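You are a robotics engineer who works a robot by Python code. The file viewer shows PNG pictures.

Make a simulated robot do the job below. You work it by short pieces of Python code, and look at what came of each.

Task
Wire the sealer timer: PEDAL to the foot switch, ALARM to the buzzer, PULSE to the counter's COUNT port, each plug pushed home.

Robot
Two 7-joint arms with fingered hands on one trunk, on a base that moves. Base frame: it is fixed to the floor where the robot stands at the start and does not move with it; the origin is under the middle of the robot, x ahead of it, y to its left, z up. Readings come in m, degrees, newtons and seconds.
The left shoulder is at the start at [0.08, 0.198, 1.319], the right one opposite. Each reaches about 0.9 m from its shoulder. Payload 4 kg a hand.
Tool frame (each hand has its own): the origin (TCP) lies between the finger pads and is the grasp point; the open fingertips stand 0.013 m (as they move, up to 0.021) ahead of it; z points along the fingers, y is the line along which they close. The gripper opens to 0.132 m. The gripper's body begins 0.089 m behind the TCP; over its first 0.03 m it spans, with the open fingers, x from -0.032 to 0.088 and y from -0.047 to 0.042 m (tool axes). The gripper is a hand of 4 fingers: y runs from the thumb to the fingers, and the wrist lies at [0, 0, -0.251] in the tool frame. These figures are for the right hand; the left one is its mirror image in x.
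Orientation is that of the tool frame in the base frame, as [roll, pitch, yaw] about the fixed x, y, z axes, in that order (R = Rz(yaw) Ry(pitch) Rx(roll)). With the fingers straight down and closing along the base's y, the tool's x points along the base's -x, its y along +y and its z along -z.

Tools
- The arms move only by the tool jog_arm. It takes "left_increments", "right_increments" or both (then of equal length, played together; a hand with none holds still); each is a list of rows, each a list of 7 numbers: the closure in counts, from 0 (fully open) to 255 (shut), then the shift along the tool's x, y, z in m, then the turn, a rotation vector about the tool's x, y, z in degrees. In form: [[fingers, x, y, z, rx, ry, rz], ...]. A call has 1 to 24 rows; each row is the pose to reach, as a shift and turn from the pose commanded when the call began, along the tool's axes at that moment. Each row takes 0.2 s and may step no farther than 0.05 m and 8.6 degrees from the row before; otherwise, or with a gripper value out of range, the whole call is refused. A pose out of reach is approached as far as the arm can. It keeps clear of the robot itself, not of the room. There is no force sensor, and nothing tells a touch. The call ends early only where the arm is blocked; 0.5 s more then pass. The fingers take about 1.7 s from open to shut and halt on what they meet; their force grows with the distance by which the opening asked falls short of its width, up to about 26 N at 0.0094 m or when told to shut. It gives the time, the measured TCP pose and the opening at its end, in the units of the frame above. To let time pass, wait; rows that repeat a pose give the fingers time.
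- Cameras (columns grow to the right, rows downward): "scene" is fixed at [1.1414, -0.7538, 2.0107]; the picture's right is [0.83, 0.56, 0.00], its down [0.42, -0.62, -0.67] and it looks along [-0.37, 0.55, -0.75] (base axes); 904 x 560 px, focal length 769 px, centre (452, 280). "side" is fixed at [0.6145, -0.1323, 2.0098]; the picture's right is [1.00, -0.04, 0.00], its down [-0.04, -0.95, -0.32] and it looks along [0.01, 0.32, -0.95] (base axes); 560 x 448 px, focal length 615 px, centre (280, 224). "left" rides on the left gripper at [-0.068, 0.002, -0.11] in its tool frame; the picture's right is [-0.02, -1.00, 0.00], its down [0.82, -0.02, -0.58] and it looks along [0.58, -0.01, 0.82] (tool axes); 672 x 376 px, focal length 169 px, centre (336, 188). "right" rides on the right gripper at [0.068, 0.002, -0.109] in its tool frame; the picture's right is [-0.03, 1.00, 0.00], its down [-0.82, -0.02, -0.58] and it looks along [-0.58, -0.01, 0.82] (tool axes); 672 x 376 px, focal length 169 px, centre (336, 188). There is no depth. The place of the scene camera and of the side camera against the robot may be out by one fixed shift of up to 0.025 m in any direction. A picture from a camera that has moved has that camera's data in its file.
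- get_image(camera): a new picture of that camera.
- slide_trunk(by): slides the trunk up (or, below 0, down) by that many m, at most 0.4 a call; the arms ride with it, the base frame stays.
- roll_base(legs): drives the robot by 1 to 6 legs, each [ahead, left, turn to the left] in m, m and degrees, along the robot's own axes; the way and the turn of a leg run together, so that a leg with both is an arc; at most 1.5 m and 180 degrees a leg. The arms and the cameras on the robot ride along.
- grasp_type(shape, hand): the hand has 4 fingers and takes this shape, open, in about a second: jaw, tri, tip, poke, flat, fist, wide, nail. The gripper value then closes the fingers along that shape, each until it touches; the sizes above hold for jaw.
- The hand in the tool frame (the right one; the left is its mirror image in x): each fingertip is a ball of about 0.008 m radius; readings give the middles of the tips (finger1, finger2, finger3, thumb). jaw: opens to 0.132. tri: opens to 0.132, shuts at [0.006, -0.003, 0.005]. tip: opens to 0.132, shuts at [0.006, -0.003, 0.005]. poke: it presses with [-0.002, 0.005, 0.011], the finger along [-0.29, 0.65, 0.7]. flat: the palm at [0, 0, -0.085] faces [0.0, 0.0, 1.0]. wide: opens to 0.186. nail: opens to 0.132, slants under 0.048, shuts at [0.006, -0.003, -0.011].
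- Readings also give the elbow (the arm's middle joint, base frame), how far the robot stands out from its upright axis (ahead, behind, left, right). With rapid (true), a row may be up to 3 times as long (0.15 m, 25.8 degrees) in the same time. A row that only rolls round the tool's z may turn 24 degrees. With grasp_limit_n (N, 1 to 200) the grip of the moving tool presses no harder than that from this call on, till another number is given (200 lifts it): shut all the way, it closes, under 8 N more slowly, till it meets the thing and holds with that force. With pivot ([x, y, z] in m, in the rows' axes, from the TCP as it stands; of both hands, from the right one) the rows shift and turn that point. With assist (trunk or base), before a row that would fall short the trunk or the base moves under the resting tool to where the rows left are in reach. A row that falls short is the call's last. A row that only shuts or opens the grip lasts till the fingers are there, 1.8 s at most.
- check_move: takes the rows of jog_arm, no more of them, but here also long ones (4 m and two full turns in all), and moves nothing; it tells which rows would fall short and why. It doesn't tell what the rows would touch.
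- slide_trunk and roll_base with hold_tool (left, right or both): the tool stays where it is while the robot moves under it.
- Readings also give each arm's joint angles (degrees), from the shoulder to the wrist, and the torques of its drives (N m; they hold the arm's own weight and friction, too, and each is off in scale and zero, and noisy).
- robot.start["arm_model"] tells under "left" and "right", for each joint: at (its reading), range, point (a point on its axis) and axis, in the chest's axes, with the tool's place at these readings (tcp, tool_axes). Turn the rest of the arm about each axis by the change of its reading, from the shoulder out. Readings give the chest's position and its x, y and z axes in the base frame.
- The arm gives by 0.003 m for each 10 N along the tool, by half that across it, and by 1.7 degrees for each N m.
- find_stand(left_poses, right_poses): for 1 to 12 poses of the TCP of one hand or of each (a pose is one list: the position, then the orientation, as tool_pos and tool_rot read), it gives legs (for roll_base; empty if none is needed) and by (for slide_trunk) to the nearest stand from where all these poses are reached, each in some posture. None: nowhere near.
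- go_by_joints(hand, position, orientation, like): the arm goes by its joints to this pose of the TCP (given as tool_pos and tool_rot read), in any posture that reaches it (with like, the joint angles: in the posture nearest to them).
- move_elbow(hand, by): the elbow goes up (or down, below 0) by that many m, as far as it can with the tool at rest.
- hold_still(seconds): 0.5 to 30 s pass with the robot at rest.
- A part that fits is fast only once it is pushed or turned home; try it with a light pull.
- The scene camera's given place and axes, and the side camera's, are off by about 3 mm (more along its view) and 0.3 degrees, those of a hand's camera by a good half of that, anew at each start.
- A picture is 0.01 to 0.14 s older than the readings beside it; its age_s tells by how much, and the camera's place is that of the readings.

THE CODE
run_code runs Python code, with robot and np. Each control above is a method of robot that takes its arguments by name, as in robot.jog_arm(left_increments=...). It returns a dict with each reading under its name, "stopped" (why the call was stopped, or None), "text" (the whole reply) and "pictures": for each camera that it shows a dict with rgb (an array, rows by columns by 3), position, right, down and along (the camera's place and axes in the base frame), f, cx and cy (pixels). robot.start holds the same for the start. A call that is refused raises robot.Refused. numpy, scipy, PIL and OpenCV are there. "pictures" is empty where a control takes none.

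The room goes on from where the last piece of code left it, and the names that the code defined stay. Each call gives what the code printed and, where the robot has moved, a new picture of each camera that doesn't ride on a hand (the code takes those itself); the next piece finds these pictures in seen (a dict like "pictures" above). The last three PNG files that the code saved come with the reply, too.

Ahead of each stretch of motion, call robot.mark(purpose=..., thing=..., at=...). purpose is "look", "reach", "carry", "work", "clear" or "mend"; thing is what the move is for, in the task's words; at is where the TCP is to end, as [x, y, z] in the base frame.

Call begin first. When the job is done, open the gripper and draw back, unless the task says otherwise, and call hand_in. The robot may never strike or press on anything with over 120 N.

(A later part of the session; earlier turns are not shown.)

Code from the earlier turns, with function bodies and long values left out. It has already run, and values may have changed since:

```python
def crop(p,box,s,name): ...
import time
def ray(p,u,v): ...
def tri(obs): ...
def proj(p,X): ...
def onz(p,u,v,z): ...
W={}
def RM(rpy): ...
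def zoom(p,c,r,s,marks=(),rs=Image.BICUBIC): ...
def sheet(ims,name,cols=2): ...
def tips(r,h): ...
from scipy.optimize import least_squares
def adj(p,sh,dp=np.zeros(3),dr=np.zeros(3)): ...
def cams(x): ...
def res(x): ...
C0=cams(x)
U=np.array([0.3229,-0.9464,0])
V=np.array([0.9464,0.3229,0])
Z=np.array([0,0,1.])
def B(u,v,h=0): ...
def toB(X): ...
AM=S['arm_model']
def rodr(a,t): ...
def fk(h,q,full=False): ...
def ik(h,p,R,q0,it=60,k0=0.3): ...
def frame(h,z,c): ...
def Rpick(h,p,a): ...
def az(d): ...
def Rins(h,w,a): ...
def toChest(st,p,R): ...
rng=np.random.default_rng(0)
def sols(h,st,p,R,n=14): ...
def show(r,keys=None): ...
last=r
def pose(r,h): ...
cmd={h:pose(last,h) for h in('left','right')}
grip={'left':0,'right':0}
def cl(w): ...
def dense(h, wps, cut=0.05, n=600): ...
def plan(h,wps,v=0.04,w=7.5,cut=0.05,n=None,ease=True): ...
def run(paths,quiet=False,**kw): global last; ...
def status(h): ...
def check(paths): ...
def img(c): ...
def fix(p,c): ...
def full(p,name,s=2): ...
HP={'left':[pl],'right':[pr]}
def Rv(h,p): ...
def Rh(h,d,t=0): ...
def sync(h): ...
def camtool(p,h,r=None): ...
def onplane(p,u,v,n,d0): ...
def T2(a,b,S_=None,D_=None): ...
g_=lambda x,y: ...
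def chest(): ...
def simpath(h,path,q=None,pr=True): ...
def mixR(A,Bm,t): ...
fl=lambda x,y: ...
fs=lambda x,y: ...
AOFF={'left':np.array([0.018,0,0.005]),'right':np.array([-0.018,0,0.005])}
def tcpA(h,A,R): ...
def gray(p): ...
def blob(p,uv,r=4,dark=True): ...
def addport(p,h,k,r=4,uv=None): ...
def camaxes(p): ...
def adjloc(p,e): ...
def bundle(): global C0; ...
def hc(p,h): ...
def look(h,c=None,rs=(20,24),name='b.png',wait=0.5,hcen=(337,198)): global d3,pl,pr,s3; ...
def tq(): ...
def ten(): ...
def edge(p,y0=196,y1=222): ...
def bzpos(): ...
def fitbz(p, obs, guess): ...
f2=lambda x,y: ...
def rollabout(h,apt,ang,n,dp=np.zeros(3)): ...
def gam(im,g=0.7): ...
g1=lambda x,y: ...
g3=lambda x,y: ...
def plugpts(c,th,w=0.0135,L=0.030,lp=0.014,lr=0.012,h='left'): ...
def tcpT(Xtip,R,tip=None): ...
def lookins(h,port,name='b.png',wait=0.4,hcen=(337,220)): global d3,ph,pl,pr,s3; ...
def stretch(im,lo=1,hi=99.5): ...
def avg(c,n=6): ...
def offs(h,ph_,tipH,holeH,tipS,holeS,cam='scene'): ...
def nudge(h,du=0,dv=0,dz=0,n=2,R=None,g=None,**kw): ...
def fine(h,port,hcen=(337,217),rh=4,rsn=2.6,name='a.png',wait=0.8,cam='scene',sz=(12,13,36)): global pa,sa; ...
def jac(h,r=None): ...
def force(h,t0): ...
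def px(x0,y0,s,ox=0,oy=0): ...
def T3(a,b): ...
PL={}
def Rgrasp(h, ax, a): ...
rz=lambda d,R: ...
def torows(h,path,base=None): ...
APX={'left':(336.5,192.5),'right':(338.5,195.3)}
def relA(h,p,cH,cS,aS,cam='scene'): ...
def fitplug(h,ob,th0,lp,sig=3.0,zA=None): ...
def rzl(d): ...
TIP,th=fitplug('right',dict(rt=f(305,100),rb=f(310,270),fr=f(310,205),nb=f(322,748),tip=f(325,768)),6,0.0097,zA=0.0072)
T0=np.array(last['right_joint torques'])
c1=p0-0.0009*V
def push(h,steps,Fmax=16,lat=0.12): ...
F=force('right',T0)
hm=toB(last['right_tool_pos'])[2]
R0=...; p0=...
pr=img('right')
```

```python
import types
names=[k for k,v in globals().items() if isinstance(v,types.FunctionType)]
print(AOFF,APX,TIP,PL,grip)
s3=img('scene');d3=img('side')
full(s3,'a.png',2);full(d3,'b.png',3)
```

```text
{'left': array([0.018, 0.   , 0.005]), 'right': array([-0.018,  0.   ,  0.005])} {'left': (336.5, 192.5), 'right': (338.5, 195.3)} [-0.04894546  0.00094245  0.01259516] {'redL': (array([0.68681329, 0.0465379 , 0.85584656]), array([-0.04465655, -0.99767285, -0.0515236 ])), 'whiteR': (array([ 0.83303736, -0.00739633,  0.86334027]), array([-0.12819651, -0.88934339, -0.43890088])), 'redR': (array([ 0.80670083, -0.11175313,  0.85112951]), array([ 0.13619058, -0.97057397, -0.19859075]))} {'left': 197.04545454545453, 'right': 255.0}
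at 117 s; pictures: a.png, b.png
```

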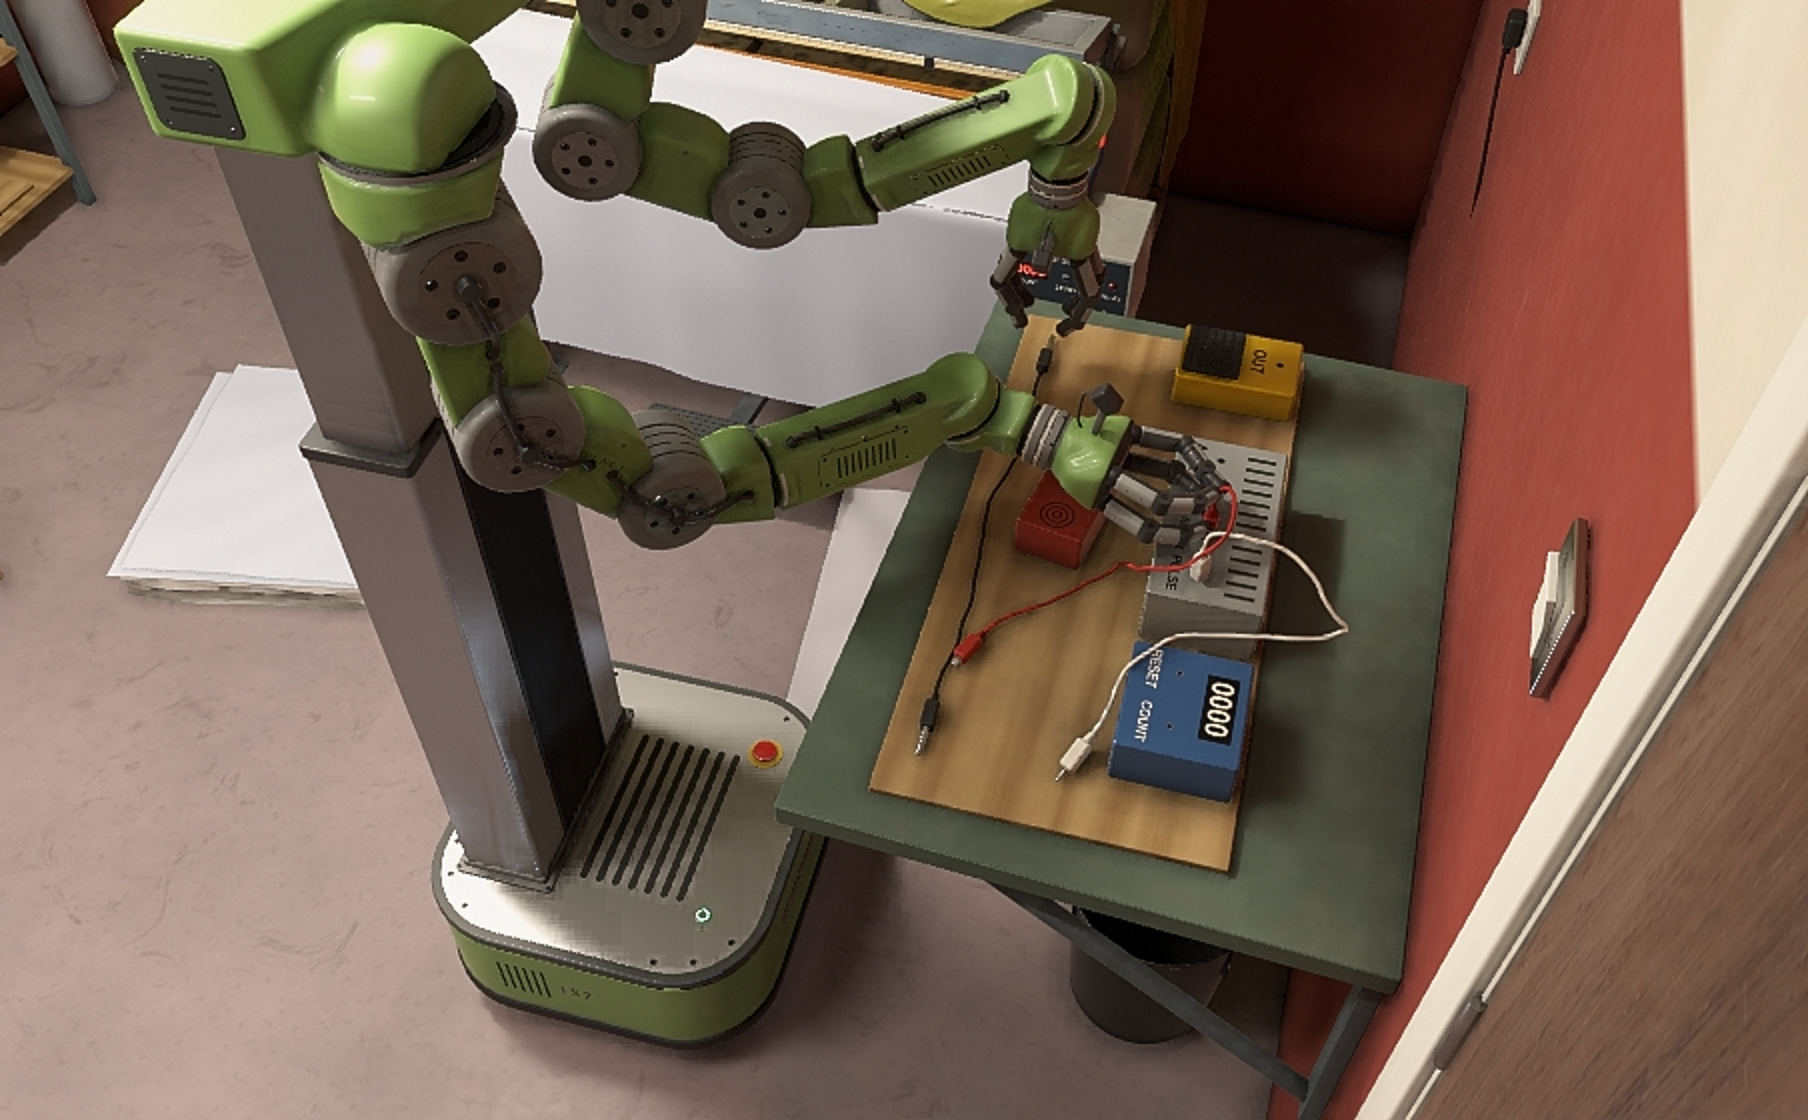

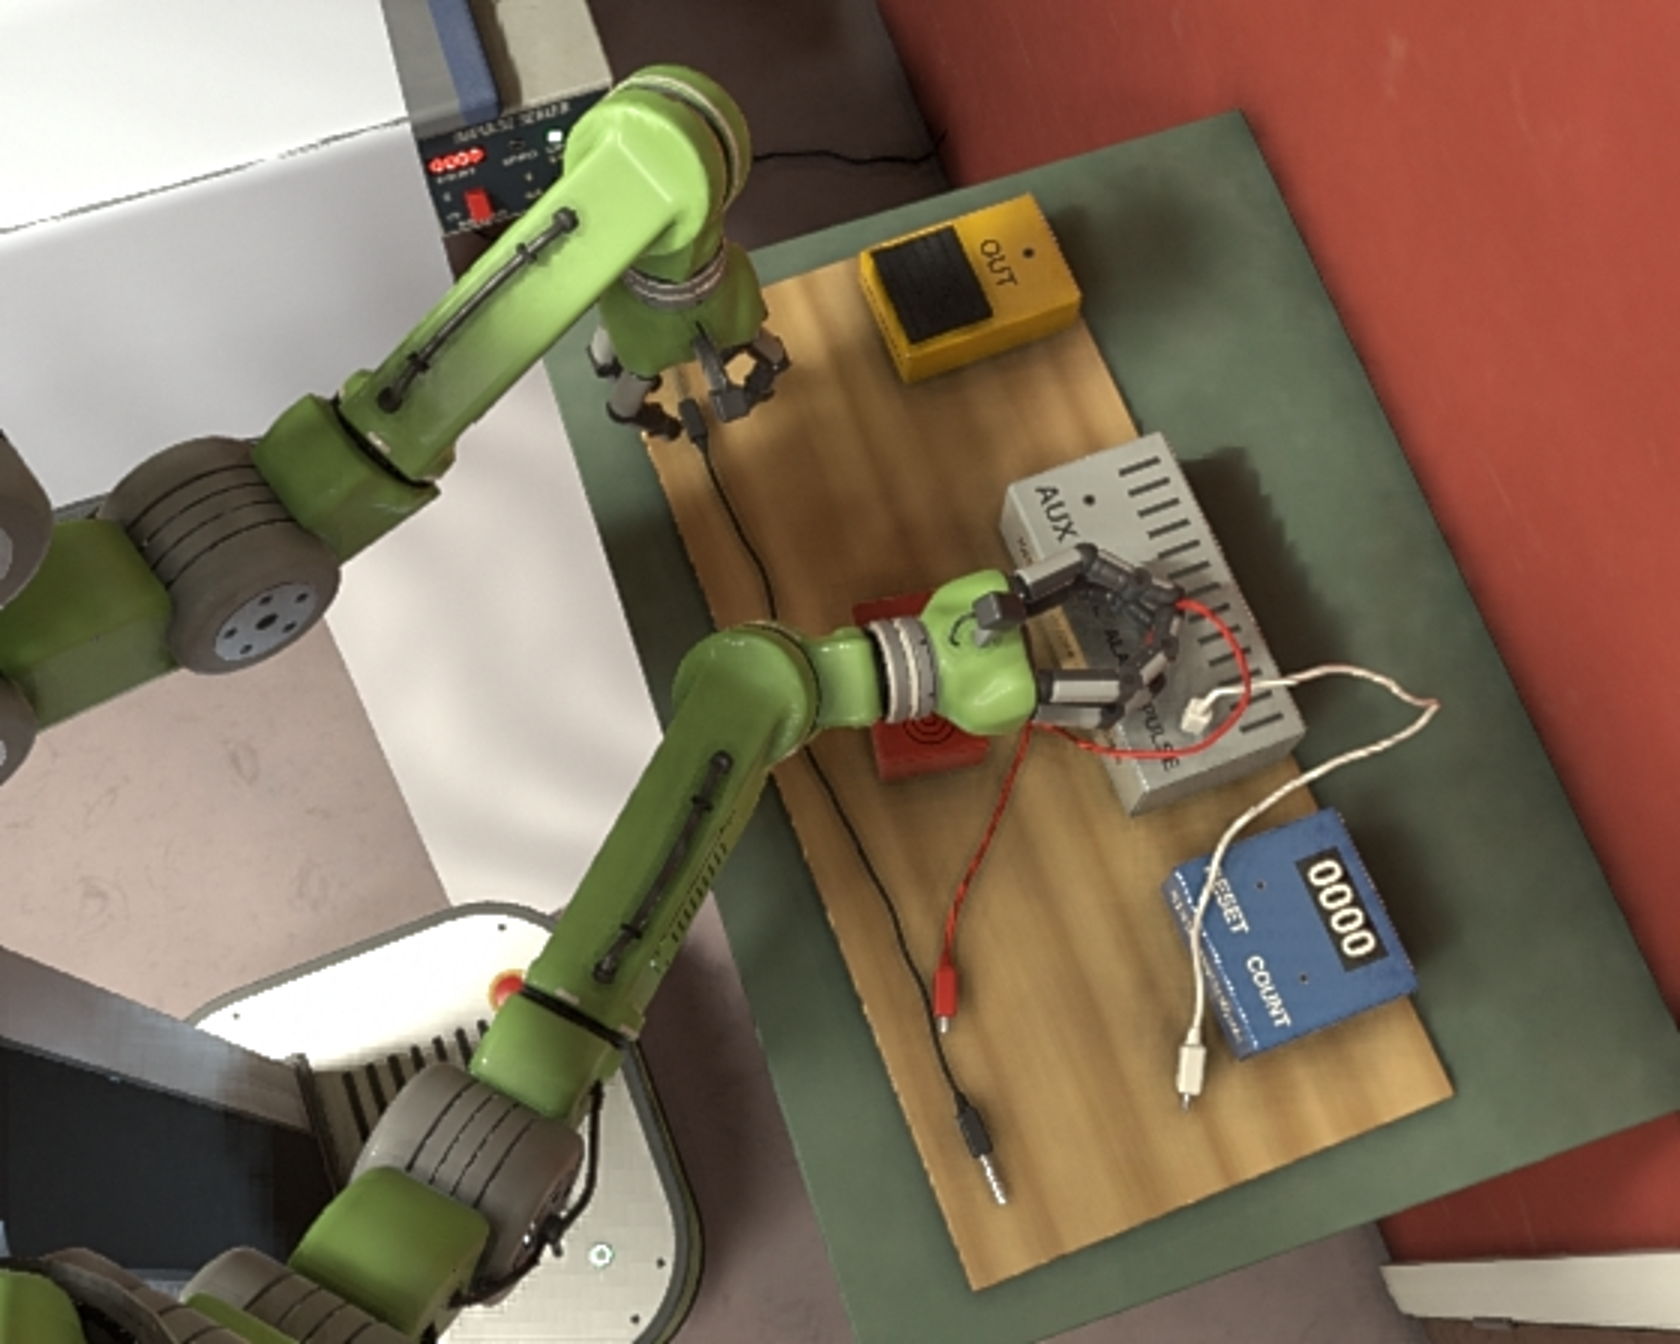

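```python
p,R=pose(last,'right');print(np.round(toB(p),4),np.round(toB(cmd['right'][0]),4),force('right',T0))
robot.mark(purpose='work',thing='red plug in ALARM (light pull)',at=list(map(float,p)))
nudge('right',0,0,3.0)
p,R=pose(last,'right');print(np.round(toB(p),4),np.round(toB(cmd['right'][0]),4),force('right',T0))
fine('right','alarm')
```

```text
[0.364  0.2403 0.1111] [0.3659 0.2403 0.1115] [-1.5 -1.6 -0.5]
right t 117.7 B [0.3649 0.242  0.1123] err mm(uvz) [-1.   1.8 -2.2] rot err [-0.  -0.2  0. ] w 0.0111 q [-40.8, 4.0, 24.5, 63.1, 87.5, 58.7, -25.3]
[0.3649 0.242  0.1123] [0.3659 0.2403 0.1145] [ 0.7 -1.2  6.8]
pred hole [340.32 210.41] [603.19 268.52] tip px [339.82 215.47]
at 118 s; pictures: scene, side, a.png
```

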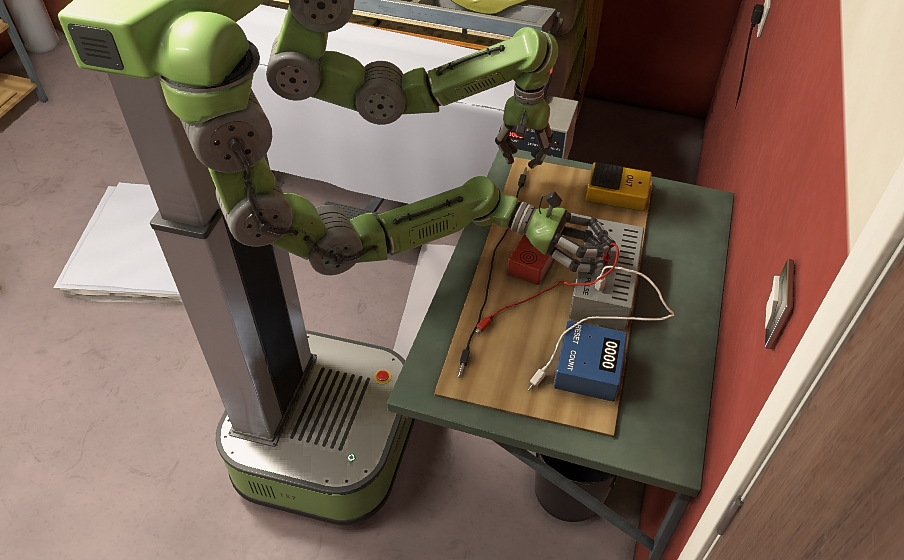

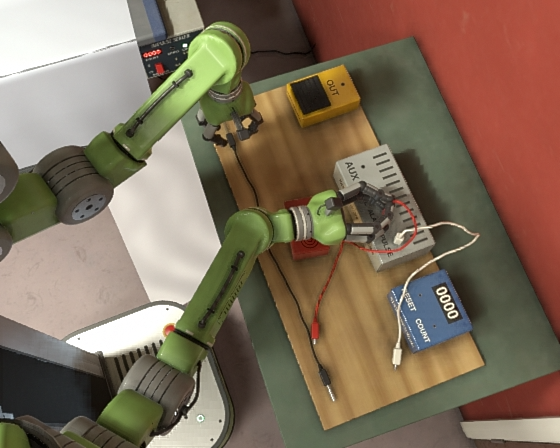

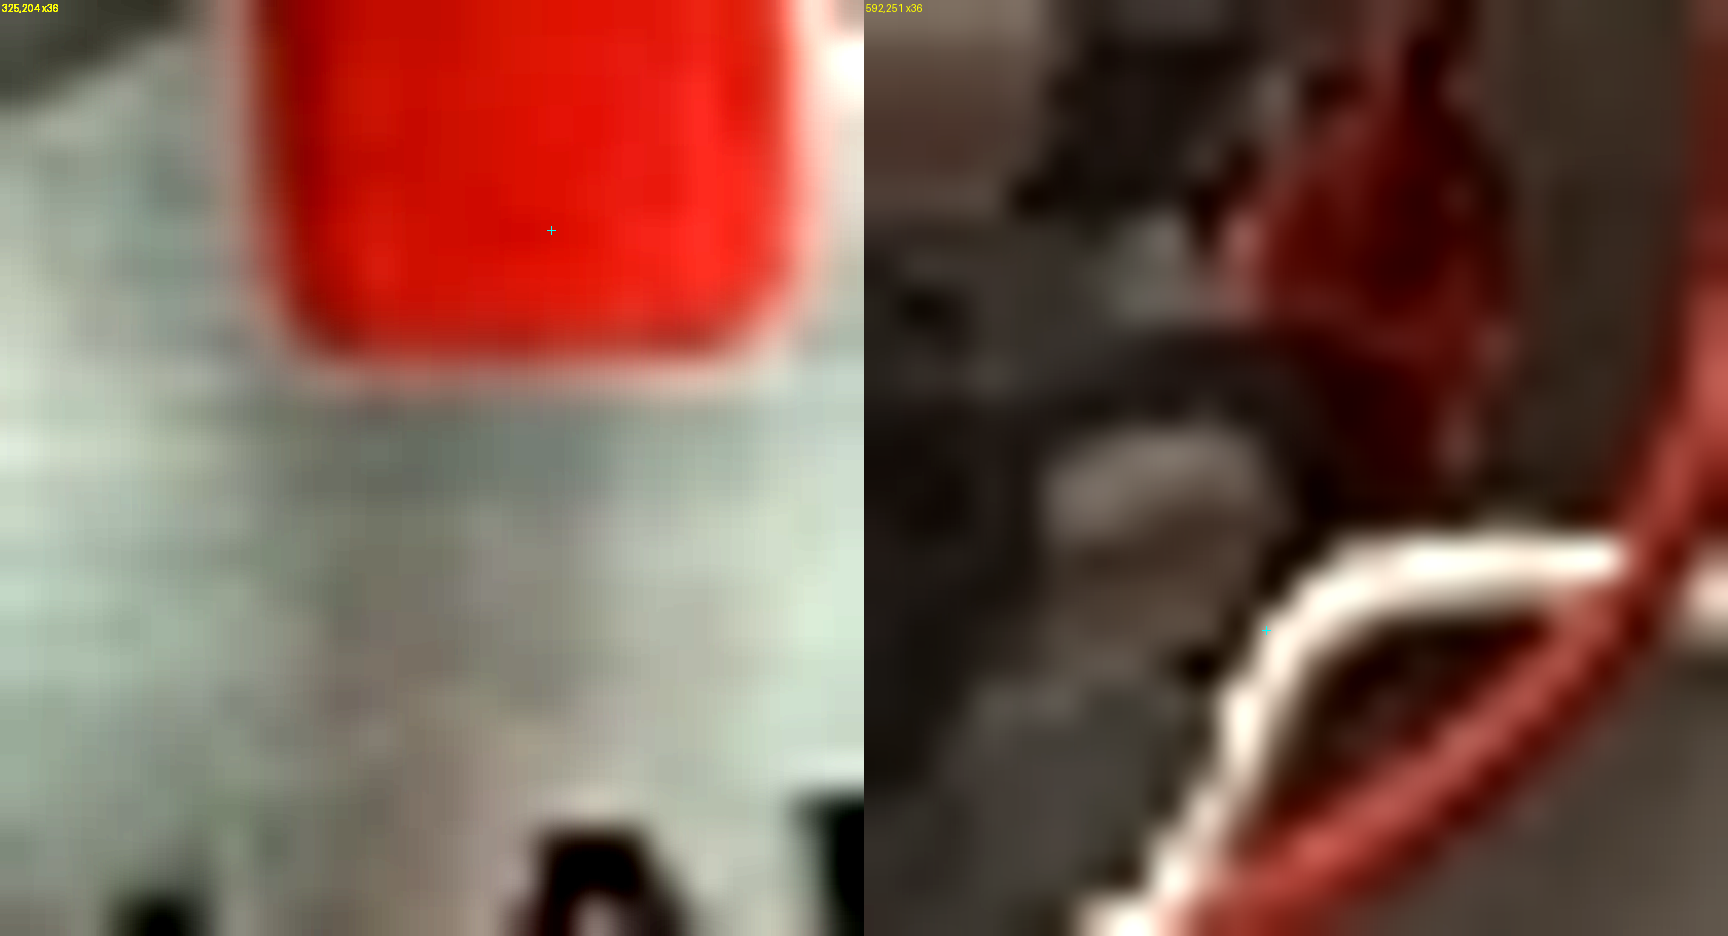

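```python
ims=[]
for q in HP['right'][-4:]:
    hp=proj(hc(q,'right'),W['alarm']);print(np.round(hp,2),np.round(toB(q['position']),4))
    ims.append(stretch(zoom(q,(339,222),(16,22),14,[hp]),3))
sheet(ims,'a.png',4)
sheet([stretch(zoom(d3,proj(C0['side'],W['alarm']),(22,22),20)),stretch(zoom(img('left'),proj(hc(img('left'),'left'),W['alarm']),(22,22),20))],'b.png',2)
```

```text
[338.8  213.95] [0.354  0.1436 0.2038]
[341.35 208.11] [0.3519 0.1419 0.1933]
[341.06 209.3 ] [0.3518 0.1448 0.1971]
[340.32 210.41] [0.3527 0.145  0.1985]
code43:4: RuntimeWarning: divide by zero encountered in divide
  a=np.asarray(im).astype(float);l,h_=np.percentile(a[30:],lo),np.percentile(a[30:],hi);return Image.fromarray(np.clip((a-l)/(h_-l)*255,0,255).astype(np.uint8))
code43:4: RuntimeWarning: invalid value encountered in divide
  a=np.asarray(im).astype(float);l,h_=np.percentile(a[30:],lo),np.percentile(a[30:],hi);return Image.fromarray(np.clip((a-l)/(h_-l)*255,0,255).astype(np.uint8))
code43:4: RuntimeWarning: invalid value encountered in cast
  a=np.asarray(im).astype(float);l,h_=np.percentile(a[30:],lo),np.percentile(a[30:],hi);return Image.fromarray(np.clip((a-l)/(h_-l)*255,0,255).astype(np.uint8))
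at 118 s; pictures: a.png, b.png
```

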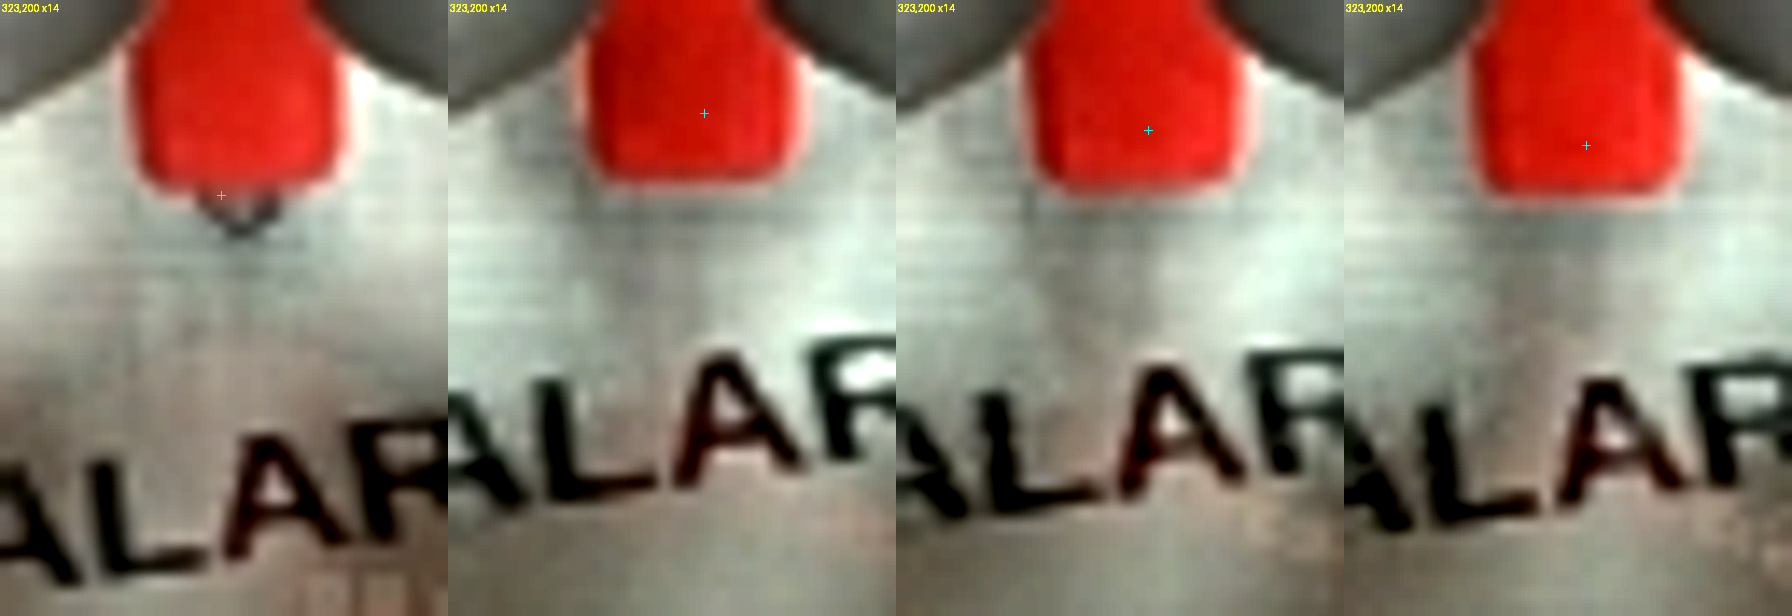

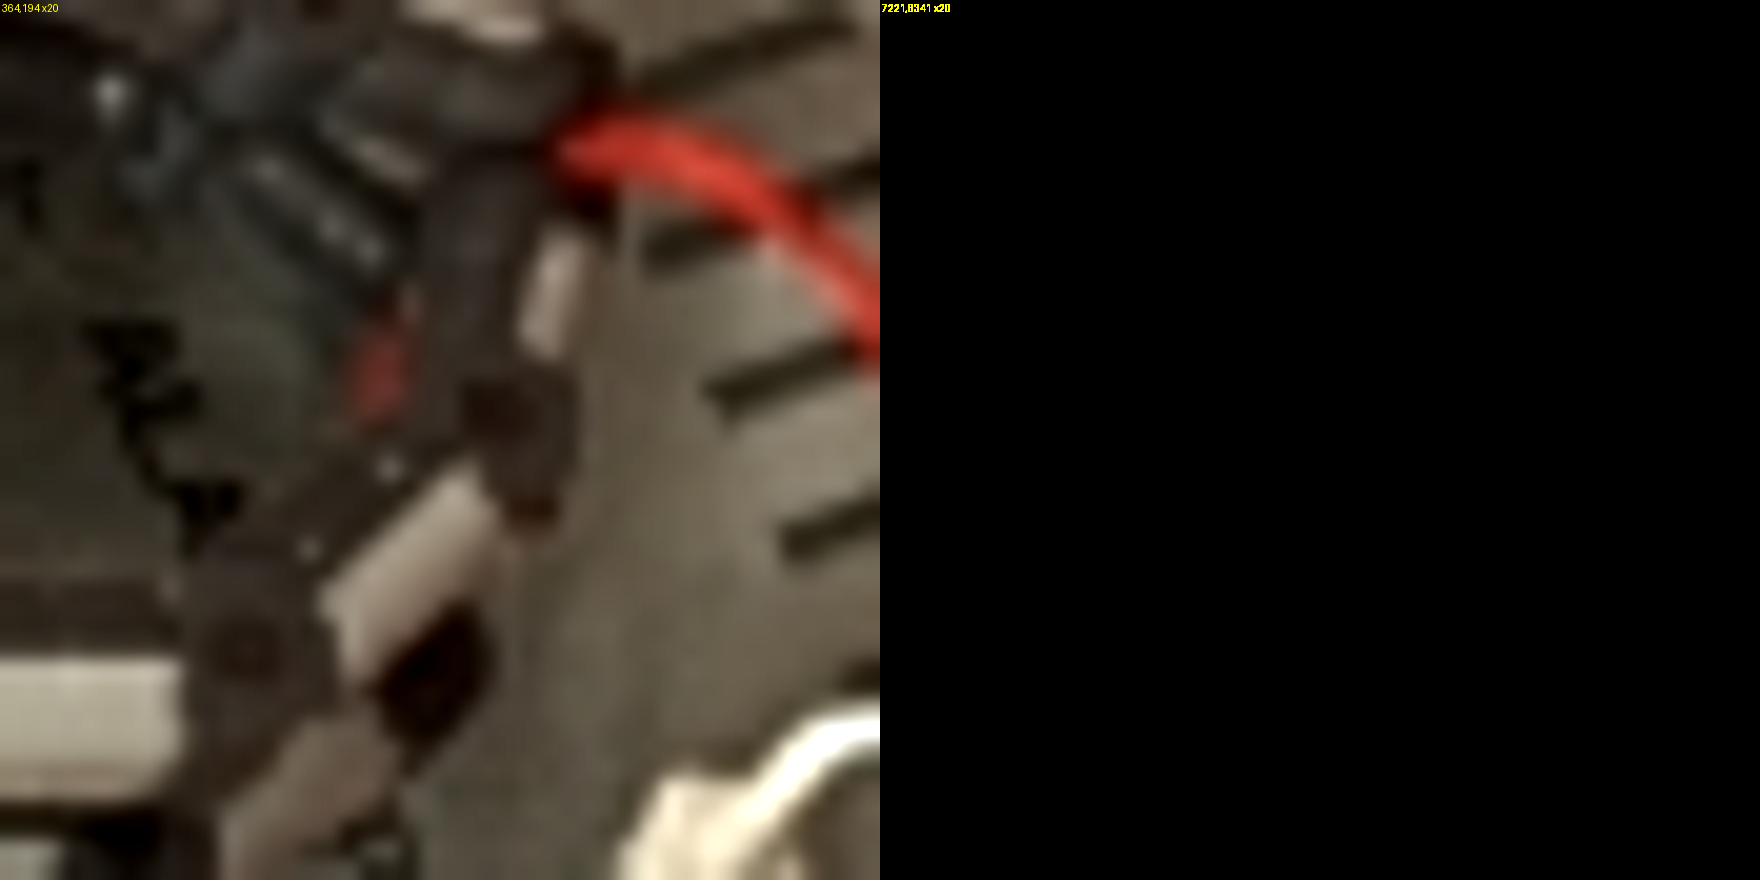

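```python
print(AM['right']['range'],np.round(AM['right']['axis'],2),AM['right']['at'])
print(np.round(AM['right']['point'],3),AM['right']['tcp'])
s3=img('scene');d3=img('side')
c=B(0.595,0.034,0.007)
sheet([zoom(s3,proj(C0['scene'],c),(26,30),14,[proj(C0['scene'],c)]),zoom(d3,proj(C0['side'],c),(26,30),14,[proj(C0['side'],c)])],'a.png',2)
print(np.round(toB(chest()[0]),3), np.round(toB(last['right_elbow']),3) if 'right_elbow' in last else [k for k in last])
```

```text
[[-107.0, 107.0], [-66.0, 124.0], [-26.0, 95.0], [2.0, 147.0], [-164.0, 164.0], [-164.0, 164.0], [-172.0, 172.0]] [[ 0.   -0.   -1.  ]
 [-0.47 -0.88 -0.  ]
 [-0.47 -0.88 -0.  ]
 [-0.47 -0.88 -0.  ]
 [ 0.85 -0.45  0.28]
 [ 0.85  0.18 -0.5 ]
 [ 0.   -0.   -1.  ]] [27.77, 63.81, -5.43, 47.92, 129.74, 134.91, 11.93]
[[ 0.076 -0.197  0.1  ]
 [ 0.077 -0.197  0.   ]
 [ 0.21  -0.267 -0.073]
 [ 0.354 -0.342 -0.13 ]
 [ 0.446 -0.391 -0.137]
 [ 0.622 -0.484 -0.078]
 [ 0.622 -0.484 -0.148]] [0.6226, -0.4837, -0.3297]
[ 0.416 -0.408  0.479] [ 0.533 -0.236  0.183]
at 118 s; pictures: a.png
```

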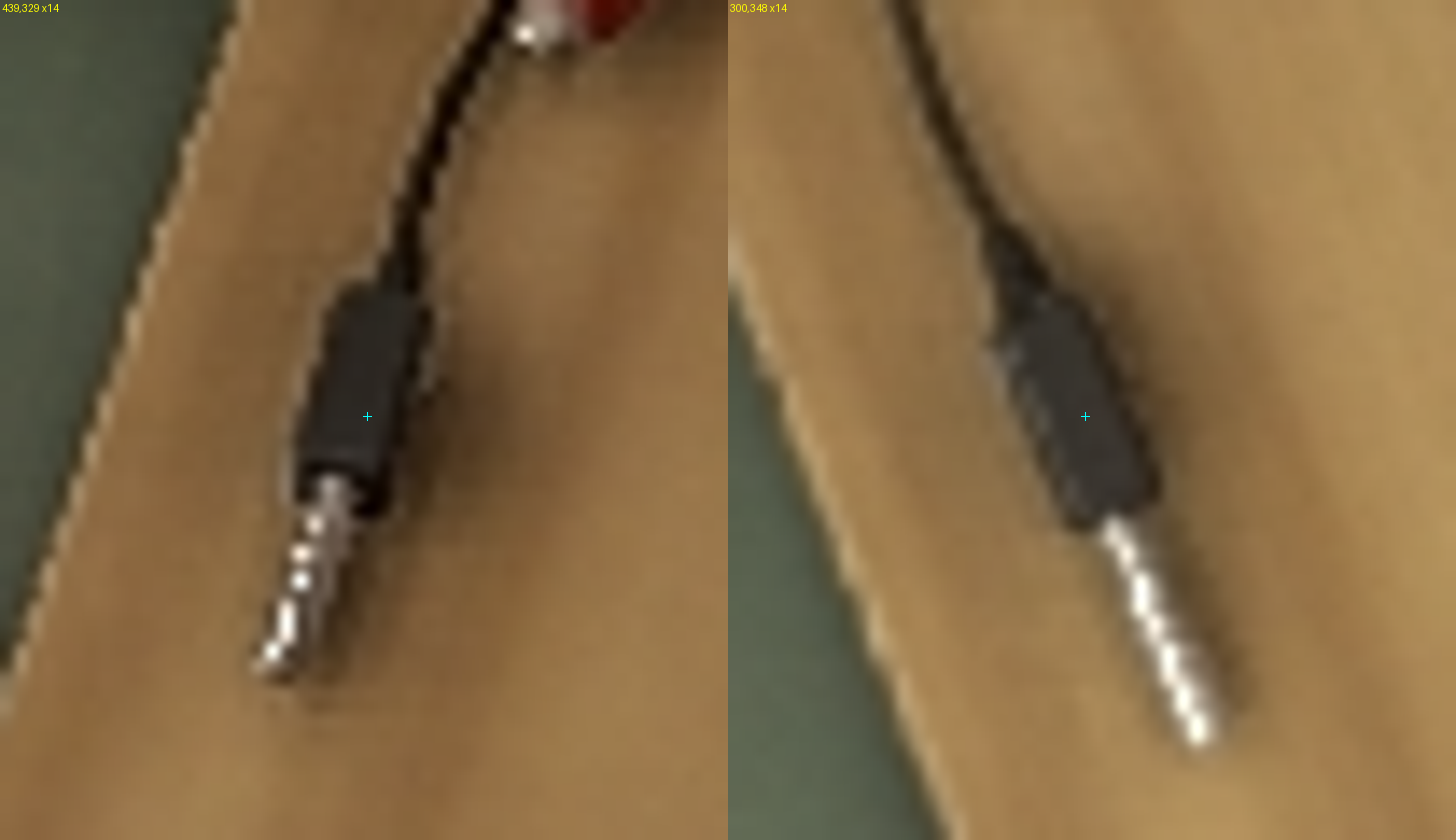

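```python
a=px(439,329,14);b=px(300,348,14,728)
Xc,e=T3(a(362,400),b(1080,407));Xt,e2=T3(a(277,675),b(1203,750));Xr,e3=T3(a(408,235),b(1000,232))
print(np.round(toB(Xc),4),e,np.round(toB(Xt),4),e2,np.round(toB(Xr),4),e3)
ax=(Xt-Xr);ax/=np.linalg.norm(ax);print(np.round([ax@U,ax@V,ax[2]],3))
PL['blackR']=(Xc,ax)
h='right'
Rp=Rv(h,U);Pp=tcpA(h,B(0.586,0.034,0.04),Rp)
print('pick sols',[np.round(q) for q in sols(h,last,Pp,Rp,30)])
for d in (-8,-20,0):
    Ri=Rh(h,d,4);Pi=W['pedal']+0.08*Z
    print('ins',d,[np.round(q) for q in sols(h,last,Pi,Ri,30)])
h='left'
Rp=Rv(h,U);Pp=tcpA(h,B(0.586,0.034,0.04),Rp)
print('L pick sols',[np.round(q) for q in sols(h,last,Pp,Rp,30)])
```

```text
[0.5938 0.0333 0.0088] 0.00029842200887550776 [0.6387 0.0326 0.0085] 0.0007392038297608833 [0.5694 0.0324 0.0126] 0.0004631013674159323
[ 0.998  0.003 -0.059]
Traceback (most recent call last):
  File "code74", line 8, in <module>
    print('pick sols',[np.round(q) for q in sols(h,last,Pp,Rp,30)])
                                            ~~~~^^^^^^^^^^^^^^^^^
  File "code5", line 43, in sols
    pc,Rc=toChest(st,p,R)
          ~~~~~~~^^^^^^^^
  File "code5", line 39, in toChest
    Rz=rodr(Z,np.radians(st[2]));return Rz.T@(p-np.array([st[0],st[1],st[3]])),Rz.T@R
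                         ~~^^^
KeyError: 2
at 118 s; pictures: none, as the robot has not moved
```

```python
def sols2(h,p,R,n=30):
    c,Rc=chest();out=[]
    for i in range(n):
        q0=np.array([0,30,30,60,*rng.uniform(-150,150,3)])
        q,e=ik(h,Rc.T@(p-c),Rc.T@R,q0,40)
        if e<1e-3 and not any(np.abs(q[4:]-o[4:]).max()<25 for o in out): out.append(q)
    return [np.round(q).astype(int).tolist() for q in out]
h='right'
Rp=Rv(h,U);Pp=tcpA(h,B(0.586,0.034,0.04),Rp)
print('pick sols',sols2(h,Pp,Rp))
for d in (-8,-20,0):
    Ri=Rh(h,d,4);Pi=W['pedal']+0.08*Z
    print('ins',d,sols2(h,Pi,Ri))
h='left'
Rp=Rv(h,U);Pp=tcpA(h,B(0.586,0.034,0.04),Rp)
print('L pick sols',sols2(h,Pp,Rp))
print(sols2(h,W['pedal']+0.08*Z,Rh(h,-30,4)))
for d in (-45,-30,-15,0,15,30,45): print('out',d,sols2(h,W['out']+0.06*Z,Rh(h,d,6)))
```

```text
pick sols [[-6, -21, 58, 76, 61, -148, 67], [-6, -21, 58, 76, 119, 149, 126]]
ins -8 [[-45, 4, 48, 31, -73, -63, -158], [-45, 19, 8, 67, 80, 63, -24]]
ins -20 [[-48, 23, 25, 35, -65, -81, -151], [-48, 29, 8, 50, 70, 81, -22]]
ins 0 [[-42, -2, 48, 41, 80, 50, -13], [-42, -5, 65, 20, -82, -50, -156]]
L pick sols [[-44, 10, 59, 28, 42, -121, -95], [-44, 18, 32, 56, 129, 136, -8]]
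[[4, 1, 4, 95, -122, 44, -168], [4, -20, 50, 62, 91, -41, 20], [4, -31, 83, 27, -92, 41, 156]]
out -45 []
out -30 [[34, 26, 7, 49, -114, 75, 153], [34, 20, 26, 33, 110, -75, 10]]
out -15 [[29, 8, 20, 58, 99, -52, 15], [29, -2, 57, 19, -96, 52, 150]]
out 0 [[22, -10, 49, 43, 100, -26, 0], [22, -13, 69, 18, -74, 28, 145], [22, 12, -4, 83, -117, 27, -168], [22, 11, -2, 82, 77, -27, 26]]
out 15 [[12, 3, 11, 77, -13, -9, 108], [12, -12, 48, 47, -110, -3, -158], [12, -16, 60, 34, 20, 6, 67], [12, -14, 53, 43, -138, -4, -131], [12, -9, 40, 55, 130, 3, -42], [12, -11, 45, 51, 98, 2, -9]]
out 30 [[3, -7, 42, 49, 84, 30, -6], [3, -12, 67, 18, -101, -32, -147]]
out 45 [[-4, 13, 12, 62, 81, 56, -17], [-4, 1, 50, 25, -79, -56, -152]]
at 118 s; pictures: none, as the robot has not moved
```

```python
h='right'
p0,R0=cmd[h];g=cl(0.026)
Rp=Rv(h,U);Pp=tcpA(h,B(0.586,0.034,0.045),Rp)
pb=p0-0.07*R0[:,2]+0.005*Z
path=plan(h,[(pb,R0,g),(B(0.47,0.10,0.16),mixR(R0,Rp,0.5),g),(Pp+0.05*Z,Rp,g),(Pp,Rp,g)])
qs=simpath(h,path)
print('back')
save=cmd[h];cmd[h]=(Pp,Rp)
Ri=Rh(h,-8,2);Pi=W['pedal']+0.09*Z
path2=plan(h,[(Pp+0.06*Z,Rp,255),(B(0.45,0.12,0.2),mixR(Rp,Ri,0.55),255),(Pi,Ri,255)])
q2=simpath(h,path2,qs[-1]);cmd[h]=save
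```

```text
[-42   1  26  66  87  61 -27] 0.0 elbow [ 0.54 -0.25  0.18]
[-47  -6  29  72  87  67 -31] 0.0 elbow [ 0.55 -0.27  0.17]
[-46 -14  35  79  96  64 -43] 0.0 elbow [ 0.57 -0.29  0.17]
[-43 -21  40  84 107  61 -56] 0.0 elbow [ 0.59 -0.31  0.18]
[-39 -27  45  88 119  60 -71] 0.0 elbow [ 0.61 -0.32  0.18]
[-35 -32  50  91 130  61 -86] 0.0 elbow [ 0.61 -0.33  0.19]
[ -31  -36   54   93  140   65 -102] 0.0 elbow [ 0.62 -0.34  0.2 ]
[ -26  -39   58   95  148   71 -118] 0.0 elbow [ 0.62 -0.34  0.2 ]
[ -22  -40   61   96  153   80 -132] 0.0 elbow [ 0.62 -0.34  0.21]
[ -17  -40   64   96  155   90 -145] 0.0 elbow [ 0.61 -0.33  0.21]
[ -14  -39   67   94  155   98 -157] 0.0 elbow [ 0.61 -0.33  0.22]
[ -11  -39   70   91  154  107 -168] 0.0 elbow [ 0.61 -0.32  0.22]
[  -9  -43   80   81  153  110 -172] 0.0258 elbow [ 0.61 -0.31  0.24]
[  -8  -51   95   65  154  108 -172] 0.0817 elbow [ 0.61 -0.32  0.28]
[  -7  -50   95   59  149  114 -172] 0.1685 elbow [ 0.61 -0.31  0.28]
[  -8  -50   95   54  143  119 -172] 0.2513 elbow [ 0.61 -0.31  0.28]
[  -9  -52   95   49  137  123 -172] 0.3396 elbow [ 0.61 -0.32  0.28]
[ -11  -56   95   45  129  126 -172] 0.4337 elbow [ 0.61 -0.34  0.28]
[ -10  -50   95   35  135  119 -172] 0.3765 elbow [ 0.61 -0.31  0.28]
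[ -10  -48   95   33  137  116 -172] 0.3562 elbow [ 0.61 -0.31  0.28]
back
[ -11  -53   95   38  133  120 -172] 0.3956 elbow [ 0.61 -0.32  0.28]
[ -12  -62   95   49  126  129 -172] 0.4717 elbow [ 0.62 -0.35  0.28]
[ -10  -53   95   50  134  126 -172] 0.3675 elbow [ 0.61 -0.32  0.28]
[  -8  -50   95   54  141  122 -172] 0.2814 elbow [ 0.61 -0.31  0.28]
[  -8  -49   95   60  147  117 -172] 0.1959 elbow [ 0.61 -0.31  0.28]
[  -8  -50   95   66  153  111 -172] 0.1122 elbow [ 0.61 -0.31  0.28]
[  -9  -50   95   71  157  105 -172] 0.0255 elbow [ 0.61 -0.32  0.28]
[ -11  -47   86   80  157  101 -168] 0.0 elbow [ 0.61 -0.32  0.26]
[ -14  -45   79   87  158   95 -158] 0.0 elbow [ 0.61 -0.32  0.24]
[ -17  -42   73   92  156   89 -148] 0.0 elbow [ 0.61 -0.33  0.23]
[ -21  -40   67   94  154   82 -137] 0.0 elbow [ 0.61 -0.33  0.22]
[ -25  -35   61   94  149   73 -123] 0.0 elbow [ 0.61 -0.32  0.21]
[ -30  -31   55   92  143   65 -108] 0.0 elbow [ 0.6  -0.31  0.2 ]
[-34 -25  50  88 133  59 -92] 0.0 elbow [ 0.59 -0.3   0.19]
[-37 -19  44  83 122  56 -75] 0.0 elbow [ 0.58 -0.29  0.18]
[-40 -10  37  78 108  55 -58] 0.0 elbow [ 0.56 -0.27  0.18]
[-43  -1  30  71  95  57 -42] 0.0 elbow [ 0.54 -0.25  0.18]
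[-45   9  22  63  82  61 -26] 0.0 elbow [ 0.51 -0.23  0.19]
[-45  14  19  59  77  63 -21] 0.0 elbow [ 0.5  -0.22  0.2 ]
at 118 s; pictures: none, as the robot has not moved
```

```python
def wfk(h,q):
    c,Rc=chest();T,Rt=fk(h,q);return c+Rc@T,Rc@Rt
def wik(h,p,R,q0,it=40,k0=0.15):
    c,Rc=chest();return ik(h,Rc.T@(p-c),Rc.T@R,np.array(q0,float),it,k0)
def wristpath(h,qa,qb,P,ts):
    # orientation from joint interpolation of the wrist; arm joints fitted to positions P
    out=[]
    for t,p in zip(ts,P):
        q=qa+(qb-qa)*t
        so=least_squares(lambda x:np.concatenate([(wfk(h,np.r_[x,q[4:]])[0]-p)*1000,(x-q[:4])*0.05]),q[:4])
        qq=np.r_[so.x,q[4:]];out.append((p,wfk(h,qq)[1],qq))
    return out
h='right'
qa,e=wik(h,pb,R0,last['right_joint angles']);Ph=Pp+0.0*Z
qb,e2=wik(h,Ph,Rp,[-6,-21,58,76,61,-148,67]);print(np.round(qa),np.round(qb),e,e2)
for t in np.linspace(0,1,11):
    p,R=wfk(h,qa+(qb-qa)*t);print(round(t,1),np.round(toB(p),3),'z',np.round([R[:,2]@U,R[:,2]@V,R[2,2]],2),'cam',np.round([R[:,0]@U,R[:,0]@V,R[2,0]],2))
```

```text
[-48.  -7.  30.  73.  86.  69. -32.] [  -6.  -26.   69.   67.   56. -142.   63.] 2.0327058564683588e-16 5.987130420728315e-16
0.0 [0.356 0.172 0.13 ] z [ 0.14  0.98 -0.16] cam [0.02 0.15 0.99]
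0.1 [0.325 0.196 0.192] z [-0.07  1.    0.04] cam [-0.02 -0.04  1.  ]
0.2 [0.29  0.201 0.236] z [-0.29  0.94  0.17] cam [-0.05 -0.19  0.98]
0.3 [0.257 0.19  0.255] z [-0.51  0.84  0.2 ] cam [-0.1  -0.28  0.95]
0.4 [0.234 0.171 0.248] z [-0.7   0.7   0.12] cam [-0.17 -0.32  0.93]
0.5 [0.229 0.149 0.218] z [-0.82  0.57 -0.05] cam [-0.28 -0.32  0.9 ]
0.6 [0.247 0.127 0.172] z [-0.85  0.44 -0.29] cam [-0.44 -0.29  0.85]
0.7 [0.293 0.106 0.121] z [-0.77  0.33 -0.55] cam [-0.63 -0.24  0.74]
0.8 [0.366 0.085 0.077] z [-0.59  0.22 -0.78] cam [-0.81 -0.16  0.56]
0.9 [0.461 0.061 0.05 ] z [-0.32  0.11 -0.94] cam [-0.95 -0.08  0.31]
1.0 [0.568 0.034 0.05 ] z [ 0. -0. -1.] cam [-1.  0. -0.]
at 118 s; pictures: none, as the robot has not moved
```

```python
from scipy.interpolate import CubicSpline, PchipInterpolator
def swing(h,qa,qb,ctrl,g0,g1,tw=None,n=200):
    # dense path through control points with joint-interpolated wrist
    C=np.array(ctrl);s=np.r_[0,np.cumsum(np.linalg.norm(np.diff(C,axis=0),axis=1))];s/=s[-1]
    if tw is not None: s=np.array(tw)
    f=CubicSpline(s,C,bc_type='natural');ts=np.linspace(0,1,25)
    o=wristpath(h,qa,qb,f(ts),ts)
    return [(p,R,g0+(g1-g0)*t) for (p,R,q),t in zip(o,ts)],[q for _,_,q in o]
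wp,qq=swing(h,qa,qb,[pb,B(0.40,0.13,0.19),B(0.47,0.08,0.17),B(0.55,0.04,0.10),Ph],g,g,tw=[0,0.3,0.6,0.87,1])
for (p,R,_),q in list(zip(wp,qq))[::2]:
    print(np.round(toB(p),3),'z',np.round([R[:,2]@U,R[:,2]@V,R[2,2]],2),'wrist',np.round(toB(p-0.251*R[:,2]),2),np.round(q).astype(int))
path=plan(h,[(pb,R0,g)]+wp[1:],cut=0.04,w=8)
print(len(path))
qs=simpath(h,path)
check({h:path})
```

```text
[0.356 0.172 0.13 ] z [ 0.14  0.98 -0.16] wrist [ 0.32 -0.07  0.17] [-48  -7  30  73  86  69 -32]
[0.367 0.161 0.152] z [-0.03  1.   -0.02] wrist [ 0.37 -0.09  0.16] [-44 -17  33  79  83  51 -24]
[0.379 0.149 0.17 ] z [-0.18  0.98  0.07] wrist [ 0.42 -0.1   0.15] [-39 -26  36  84  81  34 -16]
[0.392 0.137 0.185] z [-0.31  0.95  0.1 ] wrist [ 0.47 -0.1   0.16] [-31 -32  38  88  78  16  -8]
[0.406 0.125 0.192] z [-0.42  0.9   0.08] wrist [ 0.51 -0.1   0.17] [-23 -38  41  92  76  -2   0]
[0.423 0.112 0.192] z [-0.51  0.86  0.01] wrist [ 0.55 -0.1   0.19] [-15 -43  44  95  73 -19   8]
[0.442 0.098 0.185] z [-0.57  0.82 -0.11] wrist [ 0.58 -0.11  0.21] [ -7 -47  48  98  71 -37  15]
[0.465 0.083 0.173] z [-0.59  0.77 -0.26] wrist [ 0.61 -0.11  0.24] [  1 -50  52 101  68 -54  23]
[0.491 0.068 0.157] z [-0.56  0.7  -0.44] wrist [ 0.63 -0.11  0.27] [  6 -52  58 101  66 -72  31]
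[0.518 0.054 0.137] z [-0.5   0.59 -0.63] wrist [ 0.64 -0.09  0.3 ] [  8 -52  64  98  63 -90  39]
[0.542 0.043 0.112] z [-0.4   0.43 -0.81] wrist [ 0.64 -0.06  0.32] [   7  -48   71   91   61 -107   47]
[0.558 0.037 0.083] z [-0.24  0.22 -0.94] wrist [ 0.62 -0.02  0.32] [   2  -40   74   79   58 -125   55]
[0.568 0.034 0.05 ] z [ 0. -0. -1.] wrist [0.57 0.03 0.3 ] [  -6  -26   69   67   56 -142   63]
22
[-42   1  26  66  87  61 -27] 0.0 elbow [ 0.54 -0.25  0.18]
[-47  -5  29  71  86  66 -31] 0.0 elbow [ 0.55 -0.27  0.17]
[-47 -11  30  78  85  60 -29] 0.0 elbow [ 0.57 -0.29  0.17]
[-44 -16  29  83  84  49 -24] 0.0 elbow [ 0.6  -0.31  0.16]
[-40 -21  29  88  84  37 -20] 0.0 elbow [ 0.61 -0.33  0.16]
[-34 -26  28  93  85  22 -17] 0.0 elbow [ 0.63 -0.35  0.16]
[-27 -33  34  94  92   6 -19] 0.0 elbow [ 0.64 -0.37  0.17]
[-19 -48  56  84  98 -10 -20] 0.0 elbow [ 0.63 -0.39  0.21]
[-11 -59  70  79  91 -24 -10] 0.0 elbow [ 0.63 -0.4   0.24]
[ -5 -64  75  80  81 -37   1] 0.0 elbow [ 0.62 -0.41  0.25]
[  0 -65  75  85  74 -49  12] 0.0 elbow [ 0.61 -0.42  0.25]
[  4 -64  74  89  69 -61  21] 0.0 elbow [ 0.61 -0.41  0.25]
[  7 -62  73  92  65 -73  28] 0.0 elbow [ 0.6  -0.41  0.24]
[  8 -59  73  93  63 -84  34] 0.0 elbow [ 0.6  -0.4   0.24]
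[  8 -55  73  92  61 -94  40] 0.0 elbow [ 0.6  -0.38  0.23]
[   7  -52   74   90   60 -103   44] 0.0 elbow [ 0.61 -0.36  0.23]
[   6  -48   74   86   59 -112   49] 0.0 elbow [ 0.61 -0.34  0.23]
[   3  -44   75   81   58 -119   52] 0.0 elbow [ 0.61 -0.33  0.23]
[   1  -40   76   76   57 -126   55] 0.0 elbow [ 0.61 -0.31  0.24]
[  -2  -36   77   69   55 -131   57] 0.0 elbow [ 0.61 -0.29  0.24]
[  -5  -31   77   63   53 -135   58] 0.0 elbow [ 0.61 -0.27  0.24]
[  -6  -30   77   60   52 -137   58] 0.0 elbow [ 0.6  -0.27  0.25]
every row is in reach
right fingertips at the last pose, as now bent (base frame): [[0.687, 0.004, 0.9], [0.709, -0.027, 0.895], [0.687, -0.034, 0.895], [0.676, 0.0, 0.895]]
at 118 s; pictures: scene, side
```

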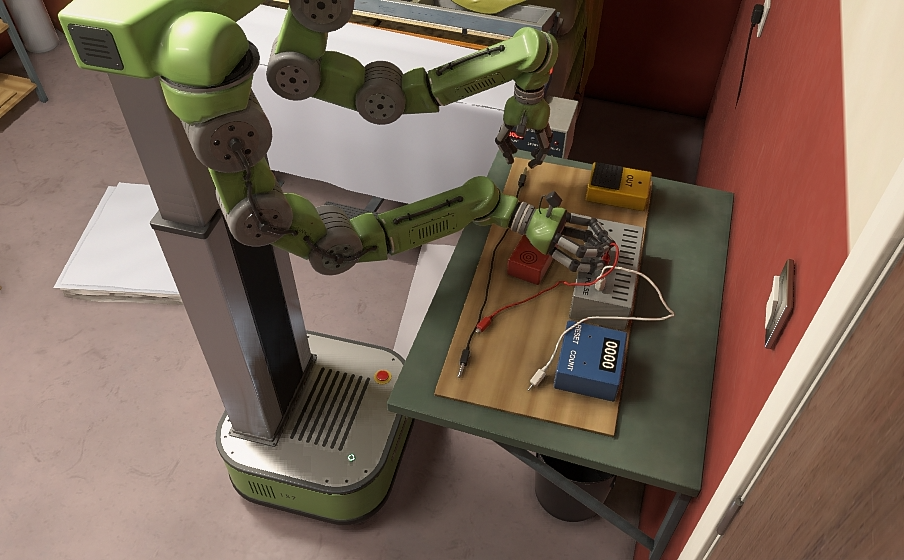

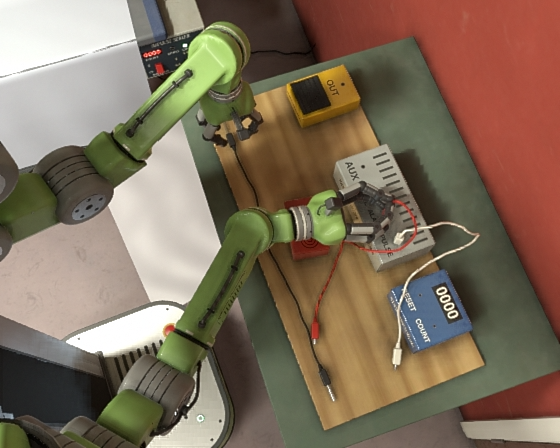

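```python
h='right'
p0,R0=cmd[h]
pb=p0-0.07*R0[:,2]+0.0*Z
robot.mark(purpose='clear',thing='red plug in ALARM',at=list(map(float,pb)))
nudge(h,-0.8,0.5,-6,n=2);print(force(h,T0))
p1=cmd[h][0]
run({h:[(p1,R0,cl(0.026))]},quiet=True)
run({h:plan(h,[(p1-0.02*R0[:,2]+0.002*Z,R0,cl(0.026)),(pb,R0,cl(0.026))],v=0.025,cut=0.01)})
time.sleep(0.3);pr=img(h);s3=img('scene')
sheet([zoom(pr,(337,190),(70,60),6),zoom(s3,proj(C0['scene'],W['alarm']+0.015*Z),(35,30),12,[proj(C0['scene'],W['alarm'])])],'a.png',2)
```

```text
right t 118.3 B [0.3647 0.2415 0.1126] err mm(uvz) [-0.4  0.7  4.1] rot err [-0.   0.2  0.1] w 0.0111 q [-40.8, 4.6, 23.9, 62.5, 86.6, 58.5, -24.2]
[-1.7  1.3 -0.9]
right t 120.9 B [0.3556 0.1709 0.1269] err mm(uvz) [-0.6 -0.9  1.5] rot err [-0.  -0.2  0.1] w 0.0263 q [-48.5, -6.4, 29.6, 72.6, 85.3, 69.0, -31.3]
at 121 s; pictures: scene, side, a.png
```

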